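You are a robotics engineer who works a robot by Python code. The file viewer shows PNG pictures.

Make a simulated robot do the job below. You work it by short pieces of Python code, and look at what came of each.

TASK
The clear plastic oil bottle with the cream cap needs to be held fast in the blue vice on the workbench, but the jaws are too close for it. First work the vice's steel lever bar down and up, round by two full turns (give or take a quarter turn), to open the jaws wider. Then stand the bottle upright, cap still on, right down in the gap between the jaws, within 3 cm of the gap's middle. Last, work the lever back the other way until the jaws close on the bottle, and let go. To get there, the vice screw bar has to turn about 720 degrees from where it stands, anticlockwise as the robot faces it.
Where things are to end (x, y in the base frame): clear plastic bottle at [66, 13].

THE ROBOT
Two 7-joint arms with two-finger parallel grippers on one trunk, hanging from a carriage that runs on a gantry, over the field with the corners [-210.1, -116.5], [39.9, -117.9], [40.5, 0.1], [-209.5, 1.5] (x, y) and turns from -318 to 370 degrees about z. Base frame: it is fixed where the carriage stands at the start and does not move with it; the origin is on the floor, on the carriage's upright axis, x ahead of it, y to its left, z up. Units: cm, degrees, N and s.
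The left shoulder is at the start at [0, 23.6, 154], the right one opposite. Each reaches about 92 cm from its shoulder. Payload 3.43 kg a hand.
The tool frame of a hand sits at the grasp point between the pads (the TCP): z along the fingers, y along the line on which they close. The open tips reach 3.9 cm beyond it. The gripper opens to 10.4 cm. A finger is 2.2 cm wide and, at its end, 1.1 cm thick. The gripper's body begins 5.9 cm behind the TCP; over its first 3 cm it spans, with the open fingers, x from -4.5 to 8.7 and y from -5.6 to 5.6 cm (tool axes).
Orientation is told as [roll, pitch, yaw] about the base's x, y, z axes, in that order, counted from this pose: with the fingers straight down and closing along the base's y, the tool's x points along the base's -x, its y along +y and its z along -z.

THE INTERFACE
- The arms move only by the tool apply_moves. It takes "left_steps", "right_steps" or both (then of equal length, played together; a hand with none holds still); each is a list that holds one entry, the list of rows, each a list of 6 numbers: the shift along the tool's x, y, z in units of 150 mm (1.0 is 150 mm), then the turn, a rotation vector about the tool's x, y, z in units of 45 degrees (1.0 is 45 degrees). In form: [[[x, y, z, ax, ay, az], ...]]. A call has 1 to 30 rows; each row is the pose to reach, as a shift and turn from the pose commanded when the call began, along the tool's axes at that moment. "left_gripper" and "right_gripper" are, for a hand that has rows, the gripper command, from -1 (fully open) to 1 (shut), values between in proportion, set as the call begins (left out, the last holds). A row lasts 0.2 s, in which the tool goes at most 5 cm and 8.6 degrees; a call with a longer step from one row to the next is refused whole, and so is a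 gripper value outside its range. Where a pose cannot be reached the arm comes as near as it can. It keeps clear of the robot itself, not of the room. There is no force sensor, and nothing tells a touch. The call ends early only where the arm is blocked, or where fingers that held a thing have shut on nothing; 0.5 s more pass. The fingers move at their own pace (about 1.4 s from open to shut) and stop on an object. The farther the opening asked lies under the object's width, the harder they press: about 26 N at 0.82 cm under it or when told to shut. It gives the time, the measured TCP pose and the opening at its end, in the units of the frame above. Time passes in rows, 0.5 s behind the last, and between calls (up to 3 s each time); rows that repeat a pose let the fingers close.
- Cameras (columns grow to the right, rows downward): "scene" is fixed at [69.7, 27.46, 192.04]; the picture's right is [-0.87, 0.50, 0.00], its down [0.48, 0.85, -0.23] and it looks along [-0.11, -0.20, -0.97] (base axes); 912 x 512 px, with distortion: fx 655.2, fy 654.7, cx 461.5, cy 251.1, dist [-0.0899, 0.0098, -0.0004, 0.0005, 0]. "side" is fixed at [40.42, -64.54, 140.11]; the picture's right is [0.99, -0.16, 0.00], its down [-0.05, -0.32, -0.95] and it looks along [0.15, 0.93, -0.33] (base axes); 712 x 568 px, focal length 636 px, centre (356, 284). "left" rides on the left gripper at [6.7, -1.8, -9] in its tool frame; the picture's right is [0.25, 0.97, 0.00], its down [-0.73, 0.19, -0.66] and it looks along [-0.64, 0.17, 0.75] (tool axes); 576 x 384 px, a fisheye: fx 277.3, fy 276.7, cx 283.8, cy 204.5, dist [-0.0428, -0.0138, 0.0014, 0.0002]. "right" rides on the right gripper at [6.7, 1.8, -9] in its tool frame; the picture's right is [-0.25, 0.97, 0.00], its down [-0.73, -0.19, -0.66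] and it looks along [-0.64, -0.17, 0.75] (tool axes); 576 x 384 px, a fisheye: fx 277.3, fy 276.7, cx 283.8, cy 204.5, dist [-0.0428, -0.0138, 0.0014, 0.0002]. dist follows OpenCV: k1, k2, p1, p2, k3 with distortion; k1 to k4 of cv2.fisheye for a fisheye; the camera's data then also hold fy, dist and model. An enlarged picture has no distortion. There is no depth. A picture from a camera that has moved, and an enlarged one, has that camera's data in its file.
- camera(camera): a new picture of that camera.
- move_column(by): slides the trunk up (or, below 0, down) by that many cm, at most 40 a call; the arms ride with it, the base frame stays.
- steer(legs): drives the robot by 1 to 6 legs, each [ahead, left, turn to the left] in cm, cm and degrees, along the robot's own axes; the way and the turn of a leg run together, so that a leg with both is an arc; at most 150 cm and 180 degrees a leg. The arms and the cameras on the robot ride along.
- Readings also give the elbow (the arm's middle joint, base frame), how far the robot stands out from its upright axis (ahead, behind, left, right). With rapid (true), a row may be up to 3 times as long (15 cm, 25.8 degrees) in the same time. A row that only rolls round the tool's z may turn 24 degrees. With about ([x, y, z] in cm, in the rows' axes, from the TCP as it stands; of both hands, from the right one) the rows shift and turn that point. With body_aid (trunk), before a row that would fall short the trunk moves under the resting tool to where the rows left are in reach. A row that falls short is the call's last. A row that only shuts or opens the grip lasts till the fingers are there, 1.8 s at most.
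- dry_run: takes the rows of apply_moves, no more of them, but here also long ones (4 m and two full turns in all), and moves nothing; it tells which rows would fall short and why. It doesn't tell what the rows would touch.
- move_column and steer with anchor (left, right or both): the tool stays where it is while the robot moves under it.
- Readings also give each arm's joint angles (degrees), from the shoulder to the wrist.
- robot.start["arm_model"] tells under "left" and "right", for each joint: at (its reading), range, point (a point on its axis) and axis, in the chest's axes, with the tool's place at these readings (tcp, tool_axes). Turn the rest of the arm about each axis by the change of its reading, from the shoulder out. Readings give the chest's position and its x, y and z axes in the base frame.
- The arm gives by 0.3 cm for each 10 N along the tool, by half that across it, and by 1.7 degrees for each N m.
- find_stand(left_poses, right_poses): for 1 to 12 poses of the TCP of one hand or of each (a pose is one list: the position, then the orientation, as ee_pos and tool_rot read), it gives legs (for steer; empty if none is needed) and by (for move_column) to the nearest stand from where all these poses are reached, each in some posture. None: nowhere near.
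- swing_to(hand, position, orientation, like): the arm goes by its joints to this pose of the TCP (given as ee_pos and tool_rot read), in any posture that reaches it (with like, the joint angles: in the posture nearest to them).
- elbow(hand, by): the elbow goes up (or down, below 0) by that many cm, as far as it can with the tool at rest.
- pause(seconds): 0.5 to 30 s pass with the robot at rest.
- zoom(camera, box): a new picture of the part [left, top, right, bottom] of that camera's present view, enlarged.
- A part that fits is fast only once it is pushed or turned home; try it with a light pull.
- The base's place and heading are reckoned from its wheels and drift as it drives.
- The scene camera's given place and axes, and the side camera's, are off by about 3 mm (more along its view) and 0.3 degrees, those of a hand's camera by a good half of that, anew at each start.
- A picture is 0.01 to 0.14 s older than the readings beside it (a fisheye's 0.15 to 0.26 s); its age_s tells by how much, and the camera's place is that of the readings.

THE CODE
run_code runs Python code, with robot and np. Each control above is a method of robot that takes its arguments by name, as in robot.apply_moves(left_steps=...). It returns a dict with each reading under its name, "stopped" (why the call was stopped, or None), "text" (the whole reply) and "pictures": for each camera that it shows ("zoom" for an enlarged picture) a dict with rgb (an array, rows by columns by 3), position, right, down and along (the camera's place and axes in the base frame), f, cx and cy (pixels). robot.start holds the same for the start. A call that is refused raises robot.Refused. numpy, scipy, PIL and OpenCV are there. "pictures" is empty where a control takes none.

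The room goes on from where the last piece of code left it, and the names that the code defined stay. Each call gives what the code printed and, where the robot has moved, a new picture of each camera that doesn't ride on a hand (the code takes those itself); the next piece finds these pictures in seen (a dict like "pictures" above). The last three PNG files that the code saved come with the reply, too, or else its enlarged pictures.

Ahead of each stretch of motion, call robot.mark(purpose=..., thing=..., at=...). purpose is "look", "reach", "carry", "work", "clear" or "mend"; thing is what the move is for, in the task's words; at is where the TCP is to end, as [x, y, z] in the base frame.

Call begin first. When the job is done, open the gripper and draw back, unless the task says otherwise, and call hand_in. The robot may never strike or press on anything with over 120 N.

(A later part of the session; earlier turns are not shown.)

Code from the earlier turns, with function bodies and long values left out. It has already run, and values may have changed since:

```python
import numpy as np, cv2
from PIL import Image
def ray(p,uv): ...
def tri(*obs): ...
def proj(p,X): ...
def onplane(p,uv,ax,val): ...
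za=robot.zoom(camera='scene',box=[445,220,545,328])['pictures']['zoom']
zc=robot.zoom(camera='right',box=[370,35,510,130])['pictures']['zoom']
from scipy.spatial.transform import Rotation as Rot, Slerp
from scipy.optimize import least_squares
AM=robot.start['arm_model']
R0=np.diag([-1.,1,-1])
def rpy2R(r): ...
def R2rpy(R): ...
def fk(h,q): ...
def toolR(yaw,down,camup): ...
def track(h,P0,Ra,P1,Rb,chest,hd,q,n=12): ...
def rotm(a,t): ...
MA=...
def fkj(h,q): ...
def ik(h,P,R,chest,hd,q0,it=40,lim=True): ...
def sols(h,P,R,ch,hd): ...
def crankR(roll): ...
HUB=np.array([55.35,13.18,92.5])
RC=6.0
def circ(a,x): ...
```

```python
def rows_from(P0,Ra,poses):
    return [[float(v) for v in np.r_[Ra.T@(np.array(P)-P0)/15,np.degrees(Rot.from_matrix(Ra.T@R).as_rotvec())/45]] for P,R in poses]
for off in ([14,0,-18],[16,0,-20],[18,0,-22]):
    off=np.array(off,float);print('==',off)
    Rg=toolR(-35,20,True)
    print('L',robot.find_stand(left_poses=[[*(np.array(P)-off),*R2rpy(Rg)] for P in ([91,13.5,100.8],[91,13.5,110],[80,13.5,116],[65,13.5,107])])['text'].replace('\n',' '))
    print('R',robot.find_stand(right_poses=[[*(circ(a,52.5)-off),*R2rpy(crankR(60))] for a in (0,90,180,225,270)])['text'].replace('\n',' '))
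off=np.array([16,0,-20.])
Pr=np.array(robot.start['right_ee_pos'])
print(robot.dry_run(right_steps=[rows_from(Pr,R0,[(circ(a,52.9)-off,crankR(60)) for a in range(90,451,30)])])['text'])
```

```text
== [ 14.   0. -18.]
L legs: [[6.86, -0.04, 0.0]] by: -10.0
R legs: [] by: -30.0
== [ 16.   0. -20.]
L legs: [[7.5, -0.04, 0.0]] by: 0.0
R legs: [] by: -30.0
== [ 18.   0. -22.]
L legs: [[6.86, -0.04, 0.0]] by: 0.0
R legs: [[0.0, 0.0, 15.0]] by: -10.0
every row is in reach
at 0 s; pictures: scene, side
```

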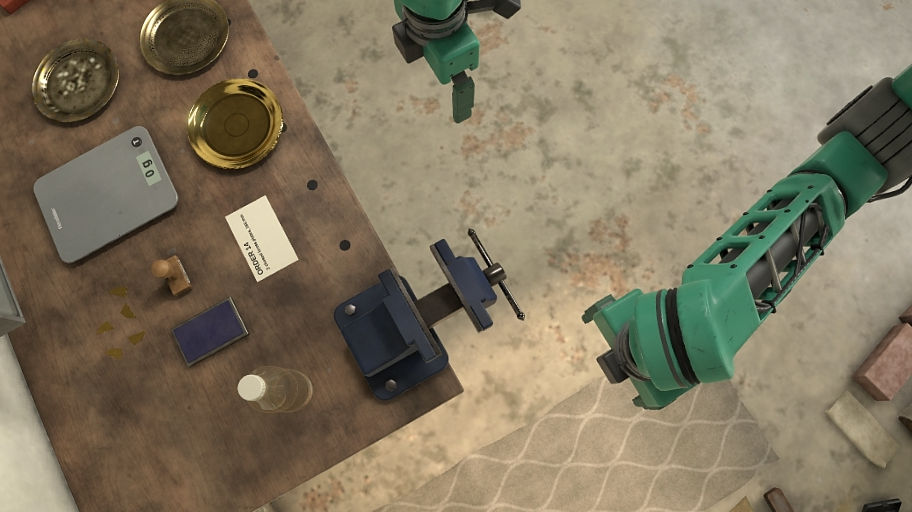

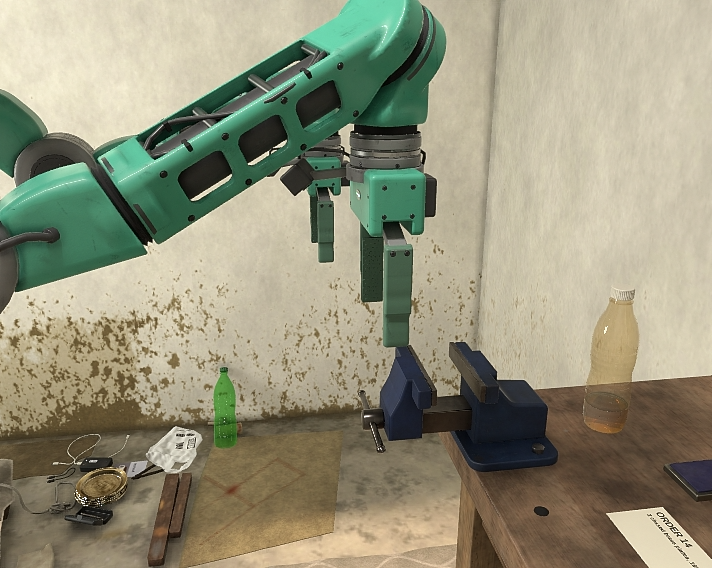

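```python
Pl=np.array(robot.start['left_ee_pos'])
Rg=toolR(-42,20,True)
for off in ([16,0,-18],):
    off=np.array(off,float)
    for P in ([91,13.5,100.8],np.array([91,13.5,100.8])-11*Rg[:,2],[90,13.5,110],[80,13.5,116],[65,13.5,116],[65,13.5,107]):
        print(P,robot.dry_run(left_steps=[rows_from(Pl,R0,[(np.array(P)-off,Rg)])])['text'])
ch=np.array([16,-0.1,136])
pre=np.array([91,13.5,100.8])-12*Rg[:,2]
q1,e,_=ik('left',pre,Rg,ch,0,[10,17,8,75,77,-68,135]);print(q1,e)
q0=np.array(AM['left']['at'])
for s in np.linspace(0,1,11):
    p,r,pts,_=fkj('left',q0+(q1-q0)*s);print(round(s,1),p+ch,r[:,2],pts[5]+ch)
for v in range(110,520,20):
    pass
zs=robot.zoom(camera='side',box=[570,310,660,400])['pictures']['zoom']
im=zs['rgb'].copy()
for z in range(94,108):
    u=proj(zs,[91.45,13.15,z])[0];cv2.circle(im,(int(u[0]),int(u[1])),2,(255,0,0),-1);cv2.putText(im,str(z),(int(u[0])+5,int(u[1])+4),0,0.4,(255,0,0))
    n=np.array([77.7,-51.0,0]);n/=np.linalg.norm(n)
    for s in (-3.25,3.25):
        u=proj(zs,np.array([91.45,13.15,z])+s*n)[0];cv2.circle(im,(int(u[0]),int(u[1])),2,(0,0,255),-1)
Image.fromarray(im).save('b.png')
```

```text
[91, 13.5, 100.8] left hand would fall short: row 1 (row 1: joint 5, 7 at its end (1 is at the shoulder); short by 18.8 cm and 90.0 degrees; another posture of the arm reaches the last pose; with body_aid the robot looks for a place from which the rows are in reach)
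[ 83.32  20.42 104.56] left hand would fall short: row 1 (row 1: joint 5, 7 at its end (1 is at the shoulder); short by 12.2 cm and 84.0 degrees; another posture of the arm reaches the last pose; with body_aid the robot looks for a place from which the rows are in reach)
[90, 13.5, 110] left hand would fall short: row 1 (row 1: joint 7 at its end (1 is at the shoulder); short by 19.2 cm and 88.0 degrees; another posture of the arm reaches the last pose; with body_aid the robot looks for a place from which the rows are in reach)
[80, 13.5, 116] left hand would fall short: row 1 (row 1: joint 7 at its end (1 is at the shoulder); short by 16.4 cm and 83.0 degrees; another posture of the arm reaches the last pose; with body_aid the robot looks for a place from which the rows are in reach)
[65, 13.5, 116] left hand would fall short: row 1 (row 1: joint 6, 7 at its end (1 is at the shoulder); short by 13.6 cm and 77.0 degrees; another posture of the arm reaches the last pose; with body_aid the robot looks for a place from which the rows are in reach)
[65, 13.5, 107] left hand would fall short: row 1 (row 1: joint 7 at its end (1 is at the shoulder); short by 11.5 cm and 81.0 degrees; another posture of the arm reaches the last pose; with body_aid the robot looks for a place from which the rows are in reach)
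[ 12.07  16.97   9.29  76.33  79.64 -73.46 137.36] 0.00020278986788111193
0.0 [66.98 31.88 98.16] [-0. -0. -1.] [ 66.98  31.88 119.61]
0.1 [69.4  39.79 98.97] [ 0.11  0.36 -0.93] [ 67.11  32.15 118.88]
0.2 [ 72.51  46.05 102.45] [ 0.25  0.64 -0.73] [ 67.22  32.42 118.15]
0.3 [ 76.14  49.62 107.63] [ 0.41  0.79 -0.46] [ 67.33  32.69 117.41]
0.4 [ 79.97  50.   113.22] [ 0.59  0.79 -0.16] [ 67.41  32.96 116.68]
0.5 [ 83.59  47.27 117.86] [0.75 0.65 0.09] [ 67.49  33.23 115.94]
0.6 [ 86.49  42.08 120.43] [0.88 0.4  0.24] [ 67.55  33.49 115.2 ]
0.7 [ 88.18  35.56 120.21] [0.96 0.08 0.27] [ 67.59  33.75 114.46]
0.8 [ 88.21  29.05 117.13] [ 0.96 -0.23  0.16] [ 67.62  34.02 113.72]
0.9 [ 86.35  23.86 111.69] [ 0.87 -0.49 -0.06] [ 67.64  34.28 112.98]
1.0 [ 82.62  21.05 104.9 ] [ 0.7  -0.63 -0.34] [ 67.64  34.53 112.24]
at 0 s; pictures: scene, side, b.png
```

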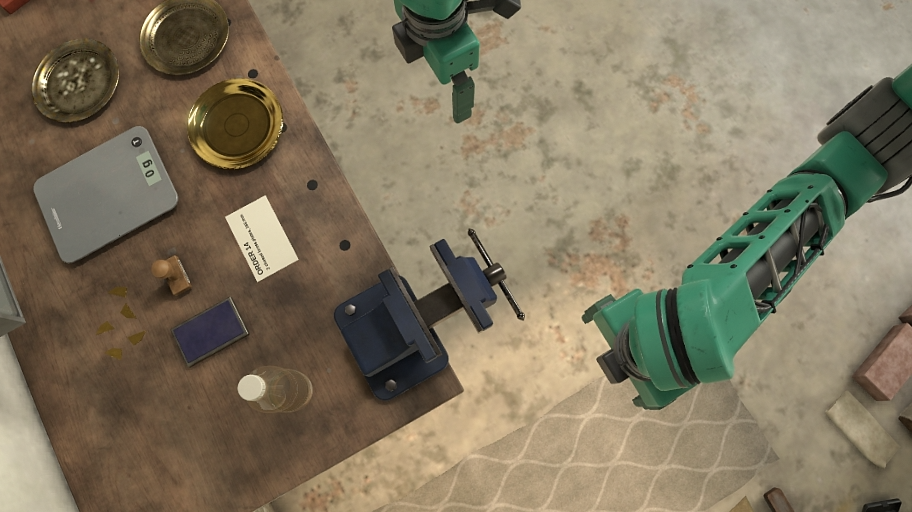

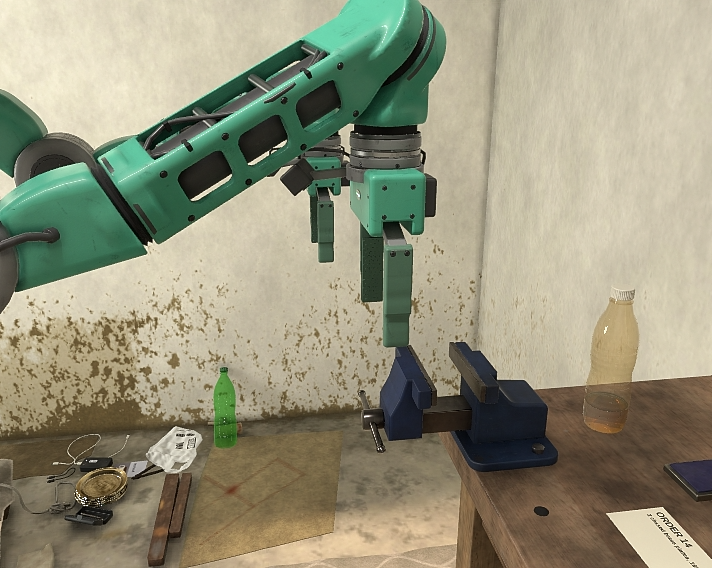

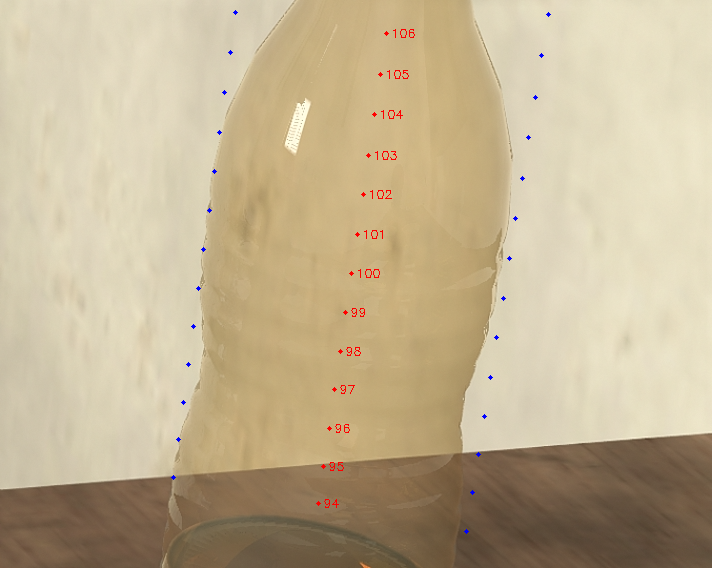

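```python
robot.mark(purpose='reach',thing="the vice's steel lever bar",at=[68.4,-8.5,102.6])
r=robot.steer(legs=[[16,0,0]]);print(r['text'])
r=robot.move_column(by=-18);print(r['text'])
S=r
cl=robot.camera(camera='left')['pictures']['left'];cr=robot.camera(camera='right')['pictures']['right']
print(proj(cl,[[55.4,5.6,92.5],[55.4,20.8,92.5]]),proj(cr,[[55.4,5.6,92.5],[55.4,20.8,92.5]]))
Image.fromarray(cl['rgb']).resize((1152,768),Image.LANCZOS).save('left.png')
Image.fromarray(cr['rgb']).resize((1152,768),Image.LANCZOS).save('right.png')
```

```text
time: 1.7
left_ee_pos: [66.96, 31.82, 116.35]
left_tool_rot: [0.0, 0.0, 0.1]
left_finger_gap: 10.4
left_joint angles: [9.3, 13.8, 17.7, 81.3, 119.6, 148.3, 110.3]
left_elbow: [31.03, 25.91, 126.67]
right_ee_pos: [68.52, -8.41, 120.65]
right_tool_rot: [0.0, 0.0, 0.1]
right_finger_gap: 10.42
right_joint angles: [-16.1, 31.9, -3.6, 89.5, 107.0, 162.6, 123.2]
right_elbow: [34.72, -18.29, 127.64]
trunk travel left (down, up): [-55.3, 8.7]
robot x, y, heading: [15.98, -0.04, 0.1]
stands out: [58.7, 9.4, 38.6, 32.4]
chest position: [15.98, -0.08, 154.0]
chest axes: [[1.0, 0.0014, 0.0001], [-0.0014, 1.0, 0.0], [-0.0001, 0.0, 1.0]]
time: 4.4
left_ee_pos: [66.94, 31.94, 98.27]
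left_tool_rot: [0.0, 0.0, 0.1]
left_finger_gap: 10.4
left_joint angles: [9.3, 13.9, 17.3, 81.7, 119.4, 148.5, 110.1]
left_elbow: [31.25, 26.11, 108.27]
right_ee_pos: [68.47, -8.38, 102.63]
right_tool_rot: [0.1, 0.0, 0.1]
right_finger_gap: 10.42
right_joint angles: [-16.1, 32.2, -4.1, 89.7, 106.9, 162.7, 123.0]
right_elbow: [34.75, -18.28, 109.86]
trunk travel left (down, up): [-37.3, 26.7]
robot x, y, heading: [16.05, 0.32, 0.2]
stands out: [58.7, 9.4, 38.6, 32.4]
chest position: [16.06, -0.09, 136.02]
chest axes: [[1.0, 0.0014, 0.0], [-0.0014, 1.0, 0.0], [0.0, 0.0, 1.0]]
[[ 11.12  -8.33]
 [139.24 -64.29]] [[427.85 -66.04]
 [537.5  -22.04]]
at 4 s; pictures: scene, side, left.png, right.png
```

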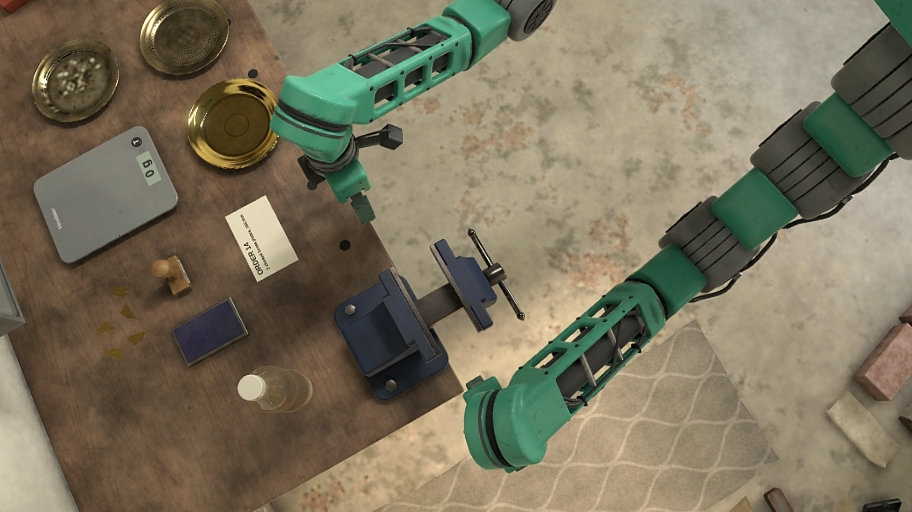

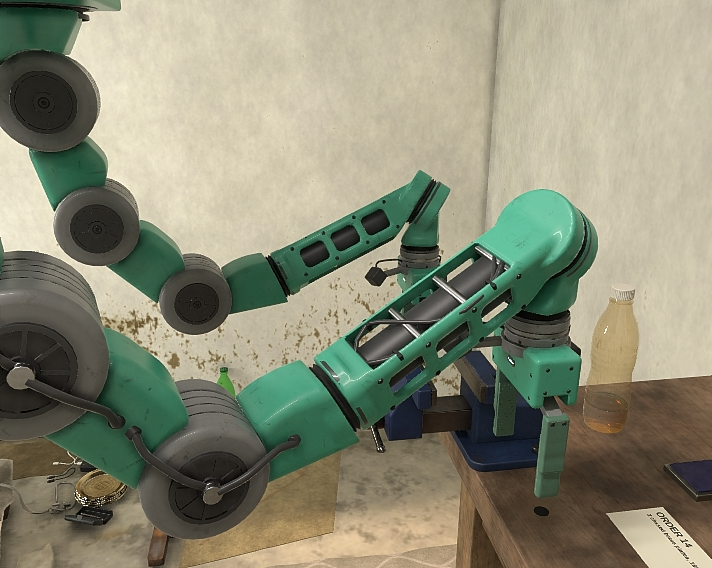

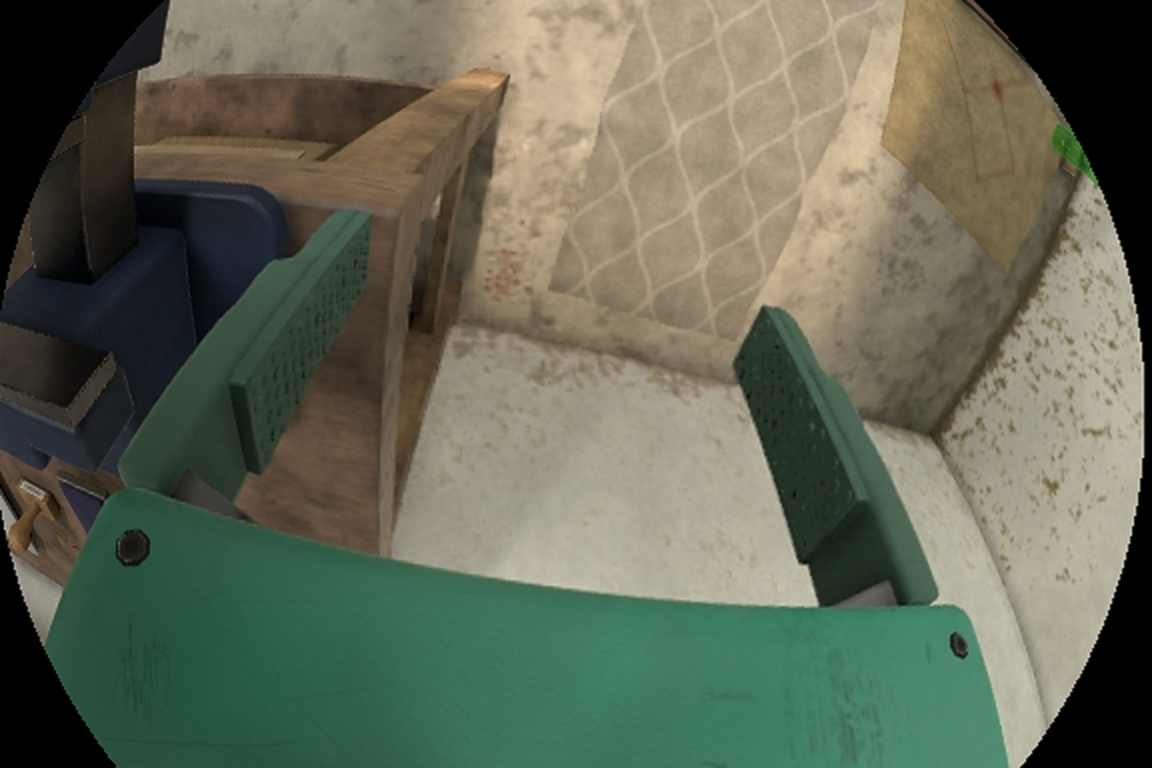

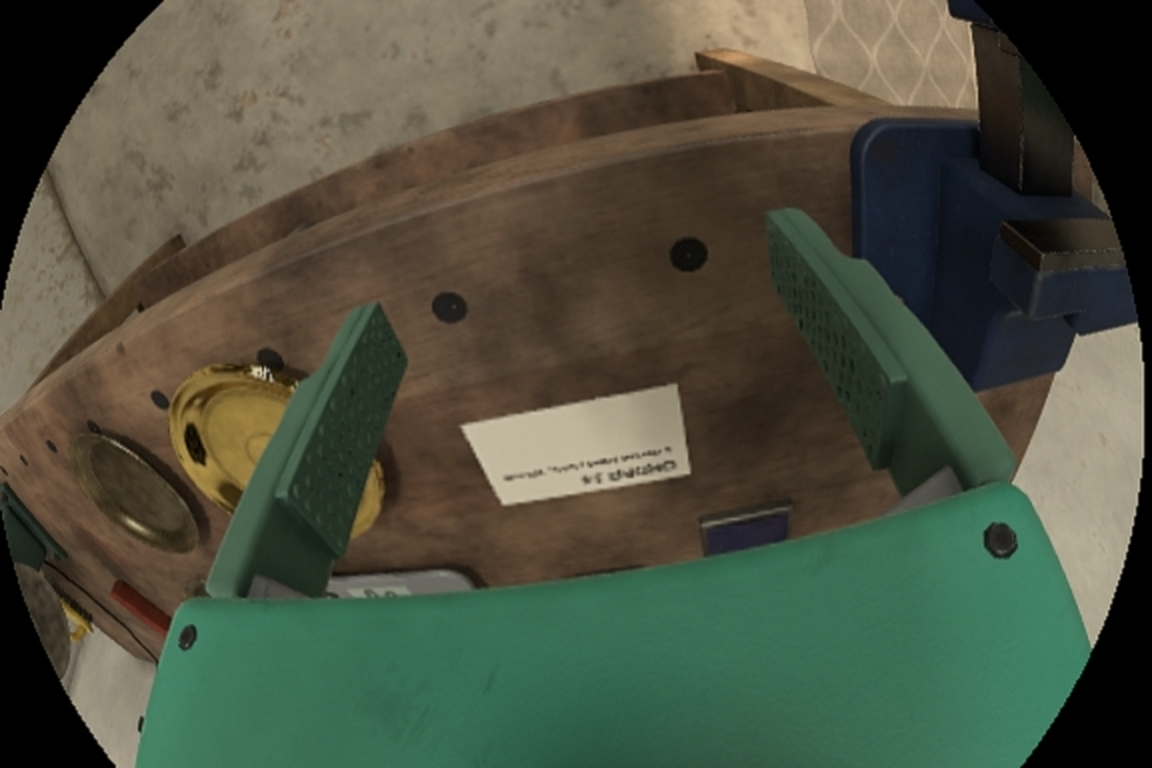

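```python
print('hole',onplane(cr,(688/2,254/2),2,87.82),'paper',onplane(cr,(678/2,383/2),2,87.82),'jaw',onplane(cr,(1041/2,255/2),2,100.22))
r0=robot.start['pictures']['right']
print('before: hole',onplane(r0,(676/2,326/2),2,87.82),'paper',onplane(r0,(671/2,394/2),2,87.82))
def smooth(s): return s*s*(3-2*s)
def trap(n,k=2):
    w=np.array([min(1,(i+1)/(k+1),(n-i)/(k+1)) for i in range(n)]);return np.cumsum(w)/w.sum()
def bez(pts,s):
    pts=[np.array(p,float) for p in pts]
    while len(pts)>1: pts=[a*(1-s)+b*s for a,b in zip(pts,pts[1:])]
    return pts[0]
def path(pts,Ra,Rb,n,k=2):
    sl=Slerp([0,1],Rot.from_matrix([Ra,Rb]))
    return [(bez(pts,s),sl(min(s,1)).as_matrix()) for s in trap(n,k)]
def gpts(w):
    P=[]
    for z in np.arange(-5.9,4,1.4):
        for x in(-1.1,1.1):
            for y in(w/2,w/2+1.8,-w/2,-w/2-1.8):P.append([x,y,z])
    for z in np.arange(-5.9,-26,-2):
        for x in np.linspace(-5,9.5 if z>-14 else 6,5):
            for y in np.linspace(-5.8,5.8,5):P.append([x,y,z])
    return np.array(P)
BOX={'mjaw':([59.5,6,97.5],[62.8,20.5,100.3]),'mbody':([57,9.6,90],[62,16.8,96]),'fjaw':([68.7,6,97.5],[73,20.5,100.3]),'fbody':([69,9,88],[80,17.4,97.5]),'lever':([54.2,4.8,91],[57,21.6,94]),'bench':([68.5,-150,80],[130,25,88])}
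def clear(poses,w):
    out={}
    for k,(lo,hi) in BOX.items():
        out[k]=round(min(np.linalg.norm(np.maximum(0,np.maximum(np.array(lo)-X,X-np.array(hi))),axis=1).min() for X in [gpts(w)@R.T+P for P,R in poses]),1)
    return out
CMD={h:(np.array(S[h+'_ee_pos']),rpy2R(S[h+'_tool_rot'])) for h in('left','right')}
RK=crankR(60)
pp=path([CMD['right'][0],[53,-9,101],[52,0,99.5],circ(90,52.3)],CMD['right'][1],RK,19)
print(clear(pp[:8],10.4),clear(pp[8:],3))
print(robot.dry_run(right_steps=[rows_from(*CMD['right'],pp)])['text'])
```

```text
hole [73.86 -4.03 87.82] paper [81.6  -5.62 87.82] jaw [ 69.03   6.24 100.22]
before: hole [73.74 -4.01 87.82] paper [81.57 -5.6  87.82]
{'mjaw': np.float64(5.0), 'mbody': np.float64(8.2), 'fjaw': np.float64(7.5), 'fbody': np.float64(10.5), 'lever': np.float64(5.0), 'bench': np.float64(10.1)} {'mjaw': np.float64(2.6), 'mbody': np.float64(0.8), 'fjaw': np.float64(11.4), 'fbody': np.float64(12.6), 'lever': np.float64(0.9), 'bench': np.float64(14.2)}
every row is in reach
at 4 s; pictures: scene, side
```

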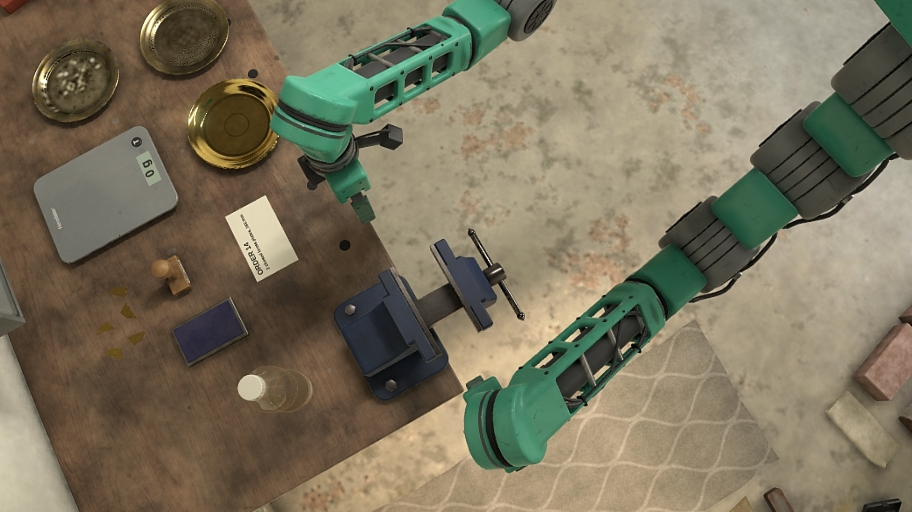

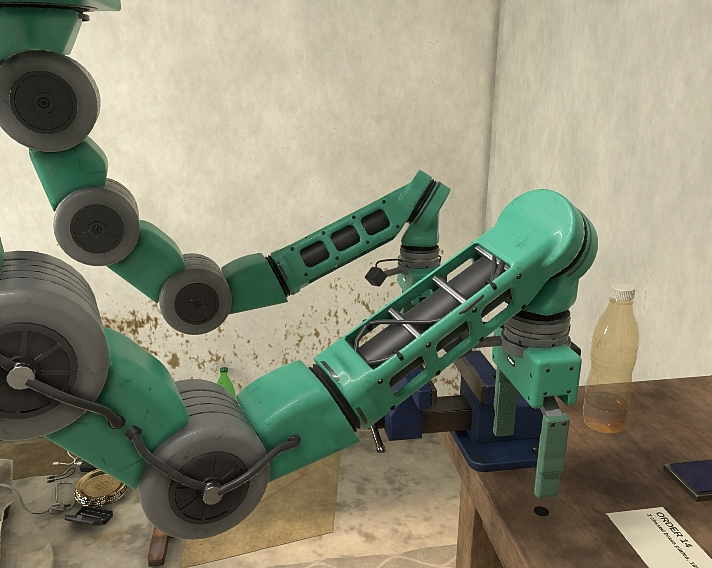

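```python
print(clear(pp[8:],0))
for x in (52.7,51.0):
    test=pp[1::2]+[(circ(a,x),RK) for a in range(90,451,20)]
    print(robot.dry_run(right_steps=[rows_from(*CMD['right'],test)])['text'])
for d in (2,4,6):
    test=pp[1::2]+[(circ(90,52.7),RK),(circ(120,52.7)+d*np.array([0,.6,.8]),RK)]
    print(d,robot.dry_run(right_steps=[rows_from(*CMD['right'],test)])['text'])
```

```text
{'mjaw': np.float64(2.8), 'mbody': np.float64(0.9), 'fjaw': np.float64(11.9), 'fbody': np.float64(12.7), 'lever': np.float64(2.3), 'bench': np.float64(14.3)}
every row is in reach
every row is in reach
2 every row is in reach
4 right hand would fall short: row 11 (row 11: the arm would meet the other arm; short by 1.1 cm and 0.0 degrees; the last pose is in reach with the trunk moved by 5.0 cm; with body_aid the robot looks for a place from which the rows are in reach)
6 right hand would fall short: row 11 (row 11: the arm would meet the other arm; short by 2.7 cm and 0.0 degrees; the last pose is in reach with the trunk moved by 5.0 cm; with body_aid the robot looks for a place from which the rows are in reach)
at 4 s; pictures: scene, side
```

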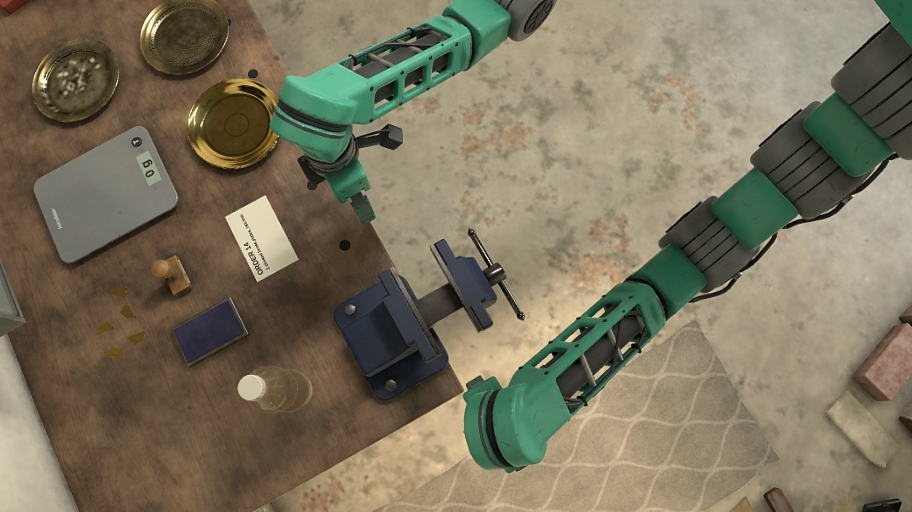

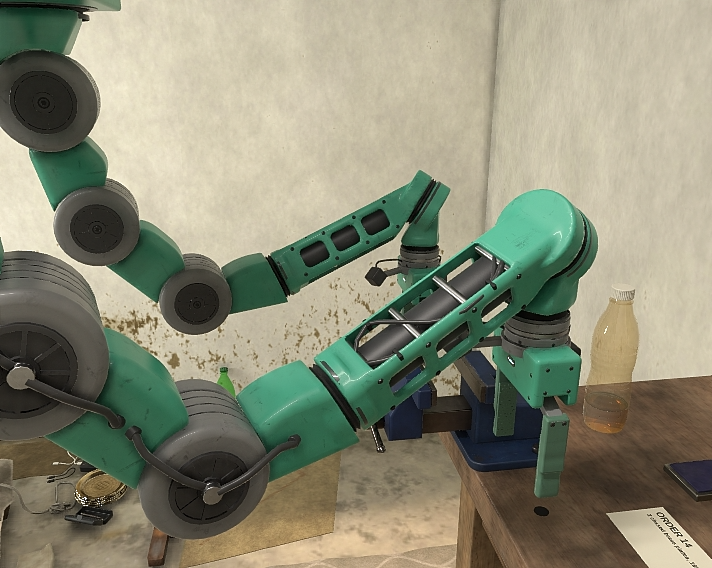

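```python
def go(left=None,right=None,lg=None,rg=None,dry=False,quiet=False):
    global S
    kw={}
    for h,ps,g in(('left',left,lg),('right',right,rg)):
        if ps:
            kw[h+'_steps']=[rows_from(*CMD[h],ps)]
            if g is not None and not dry: kw[h+'_gripper']=g
    if dry: print(robot.dry_run(**kw)['text']);return
    S=robot.apply_moves(**kw)
    for h,ps in(('left',left),('right',right)):
        if ps:
            P,R=np.array(S[h+'_ee_pos']),rpy2R(S[h+'_tool_rot'])
            print(h,'t',S['time'],'pos',P,'err',P-ps[-1][0],'roterr',np.degrees(Rot.from_matrix(R@ps[-1][1].T).as_rotvec()),'gap',S[h+'_finger_gap'],'q',S[h+'_joint angles'],'chest z',S['chest position'][2])
            CMD[h]=(np.array(ps[-1][0]),ps[-1][1]) if not S['stopped'] else (P,R)
    if S['stopped']: print('STOPPED',S['text'])
    return S
def shot(cam,box=None,name=None):
    p=robot.zoom(camera=cam,box=box)['pictures']['zoom'] if box else robot.camera(camera=cam)['pictures'][cam]
    if name:
        im=Image.fromarray(p['rgb'])
        if not box and cam in('left','right'): im=im.resize((1152,768),Image.LANCZOS)
        im.save(name+'.png')
    return p
robot.mark(purpose='reach',thing="the vice's steel lever bar",at=[float(v) for v in pp[-1][0]])
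go(right=pp,rg=1)
a1=shot('scene',[420,210,560,335],'a');b1=shot('side',[310,330,490,470],'b');c1=shot('right',None,'c')
```

```text
right t 8.7 pos [52.27 12.98 98.25] err [-0.03 -0.2  -0.25] roterr [-0.   -0.17 -0.1 ] gap 0.01 q [-68.1, 2.6, -10.9, 96.3, 66.0, 80.9, 129.0] chest z 136.02
at 9 s; pictures: scene, side, a.png, b.png, c.png
```

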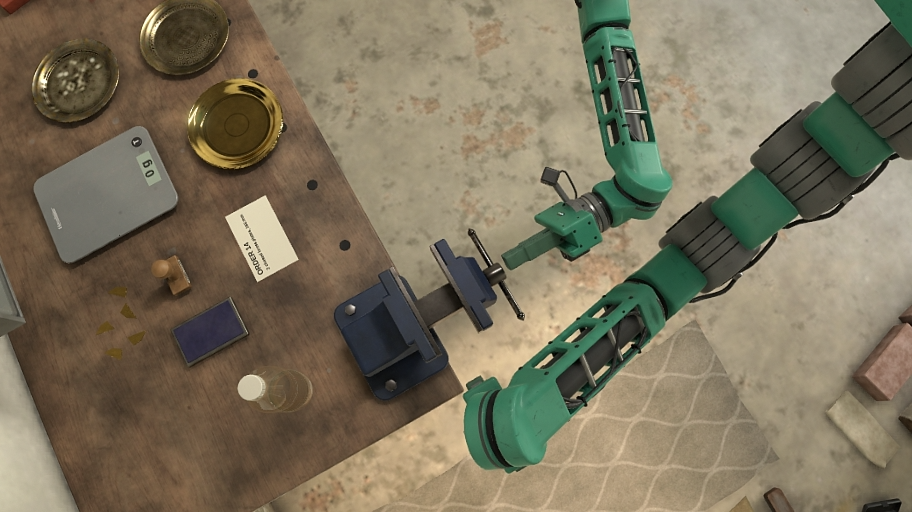

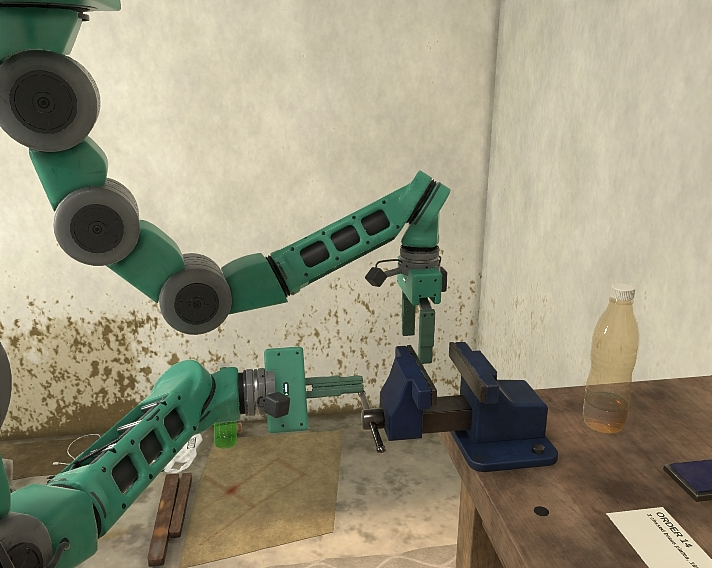

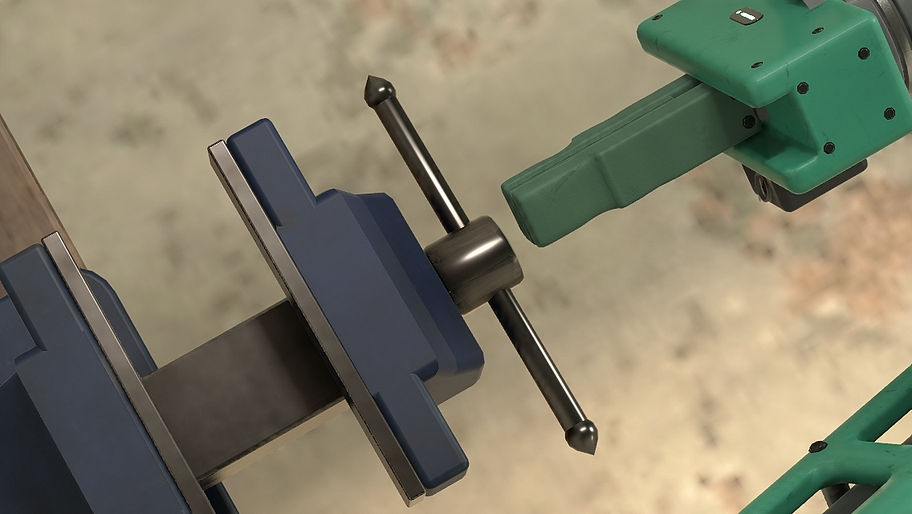

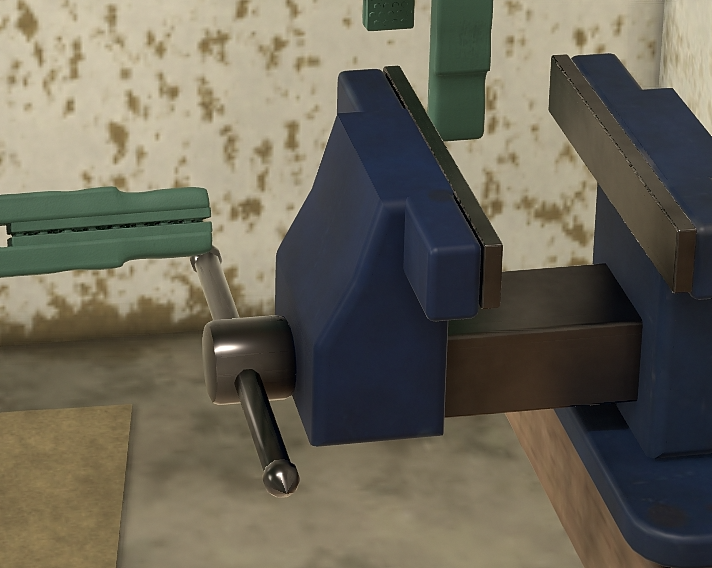

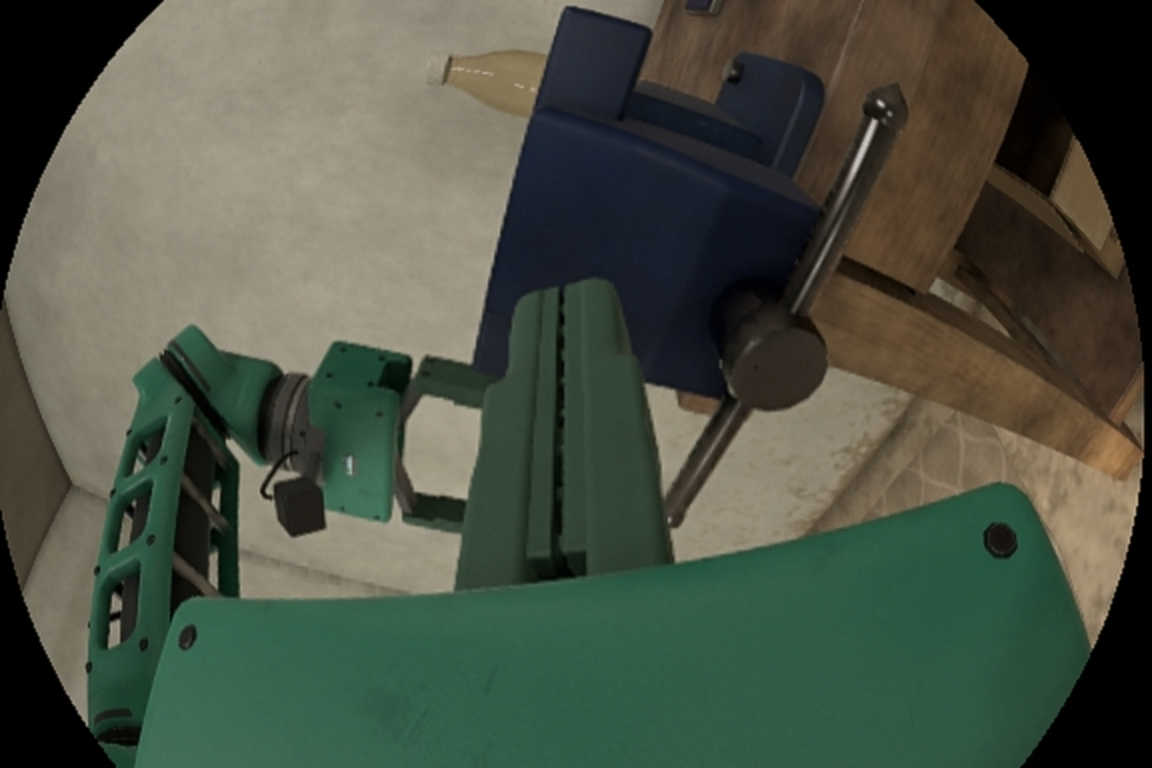

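```python
P,R=np.array(S['right_ee_pos']),rpy2R(S['right_tool_rot'])
tips=np.array([[x,y,3.9] for x in(1.1,-1.1) for y in(-1.1,0,1.1)])@R.T+P
print(tips);print(proj(a1,tips));print(proj(b1,tips))
print('seam tip seen',onplane(b1,(211,221),1,tips[1][1]),'model',tips[1])
print('top corners seen',onplane(a1,(506,193),2,tips[0][2]),tips[0],onplane(a1,(540,249),2,tips[3][2]),tips[3])
print('hub end by hand cam',onplane(c1,(779/2,368/2),0,54.3),tri((c1,(779/2,368/2)),(za,(492,237))))
print('near ball',onplane(c1,(885/2,107/2),0,55.45),tri((c1,(885/2,107/2)),(zc,(56,342))),tri((c1,(885/2,107/2)),(za,(343,58))))
```

```text
[[56.16 12.57 99.76]
 [56.17 12.02 98.81]
 [56.17 11.47 97.86]
 [56.17 14.48 98.66]
 [56.17 13.93 97.71]
 [56.18 13.38 96.76]]
[[462.88 217.33]
 [453.8  209.8 ]
 [444.93 202.43]
 [488.49 269.58]
 [479.2  261.54]
 [470.12 253.66]]
[[272.57 182.95]
 [275.38 214.84]
 [278.21 246.89]
 [262.   186.35]
 [264.72 217.49]
 [267.45 248.77]]
seam tip seen [53.9  12.02 98.76] model [56.17 12.02 98.81]
top corners seen [54.4  12.56 99.76] [56.16 12.57 99.76] [54.2  14.74 98.66] [56.17 14.48 98.66]
hub end by hand cam [54.3  12.94 92.59] (array([54.27, 13.08, 92.55]), [0.13, 0.13])
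near ball [55.45  5.35 92.51] (array([55.34,  5.48, 92.65]), [0.14, 0.14]) (array([55.41,  5.44, 92.52]), [0.09, 0.09])
at 9 s; pictures: none, as the robot has not moved
```

```python
CMD['right']=(np.array(S['right_ee_pos']),RK)
HUB=np.array([55.38,13.07,92.55])
ps=[(circ(90+55*s,52.3+2.65*min(1,s*1.4)),RK) for s in trap(5,1)]
robot.mark(purpose='work',thing="the vice's steel lever bar",at=[float(v) for v in circ(341,54.7)])
ps+=[(circ(145+196*s,54.95-0.25*s),RK) for s in trap(15,1)]
go(right=ps)
a2=shot('scene',[420,210,560,335],'a');b2=shot('side',[310,330,490,470],'b');c2=shot('right',None,'c')
```

```text
right t 13.1 pos [54.72  7.56 90.69] err [0.02 0.16 0.09] roterr [ 0.    0.09 -0.15] gap 0.01 q [-61.1, -0.2, -12.7, 89.3, 62.3, 73.2, 145.1] chest z 136.02
at 13 s; pictures: scene, side, a.png, b.png, c.png
```

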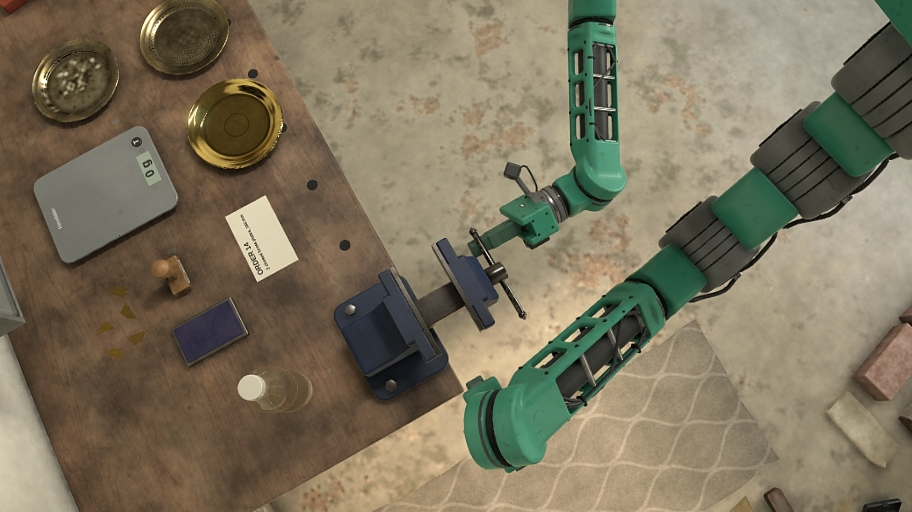

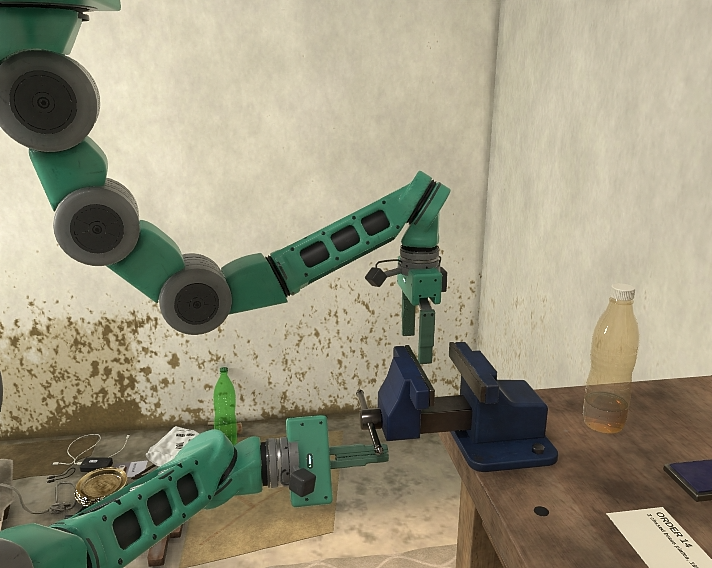

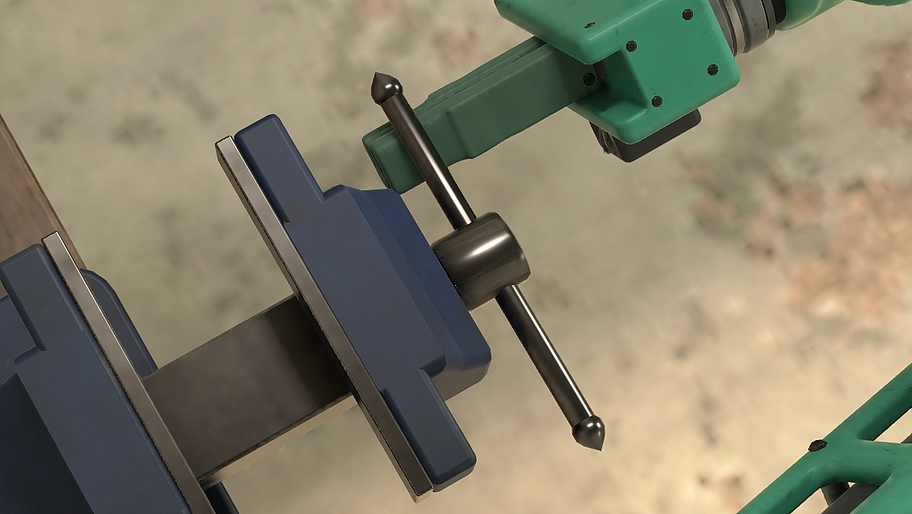

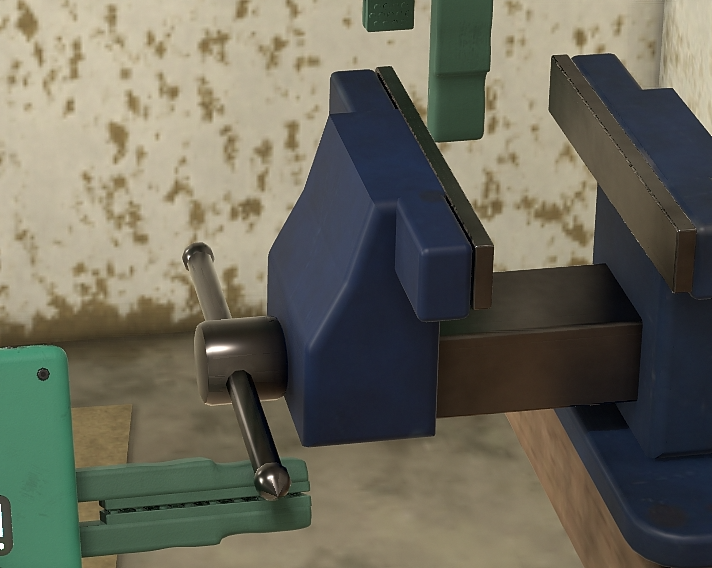

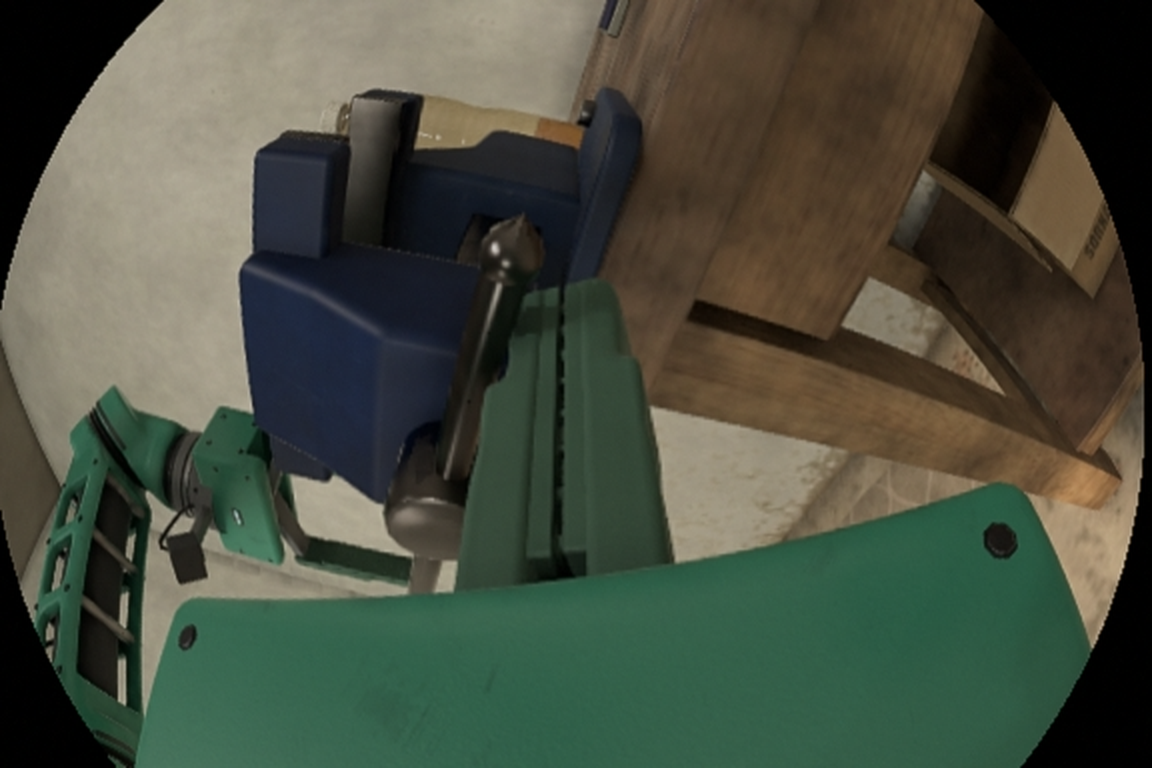

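```python
print(onplane(a1,(208,147),2,100.22),onplane(a2,(216,143),2,100.22),onplane(b1,(501,245),1,6.1),onplane(b2,(493,246),1,6.1))
PITCH=0.55
def xk(a): return 54.72-PITCH*(a-341)/360
AEND=886
robot.mark(purpose='work',thing="the vice's steel lever bar",at=[float(v) for v in circ(AEND,xk(AEND))])
ps=[(circ(a,xk(a)),RK) for a in 341+(AEND-341)*trap(30,1)]
go(right=ps)
a3=shot('scene',[400,210,560,375],'a');b3=shot('side',[330,330,510,470],'b');c3=shot('right',None,'c')
```

```text
[ 62.74   6.   100.22] [ 62.42   6.02 100.22] [ 62.49   6.1  100.26] [ 62.22   6.1  100.25]
right t 20.1 pos [53.96 18.95 94.16] err [0.07 0.06 0.16] roterr [-0.   -0.09 -0.25] gap 0.01 q [-68.9, 14.2, -8.0, 73.1, 62.2, 82.4, 137.8] chest z 136.02
at 20 s; pictures: scene, side, a.png, b.png, c.png
```

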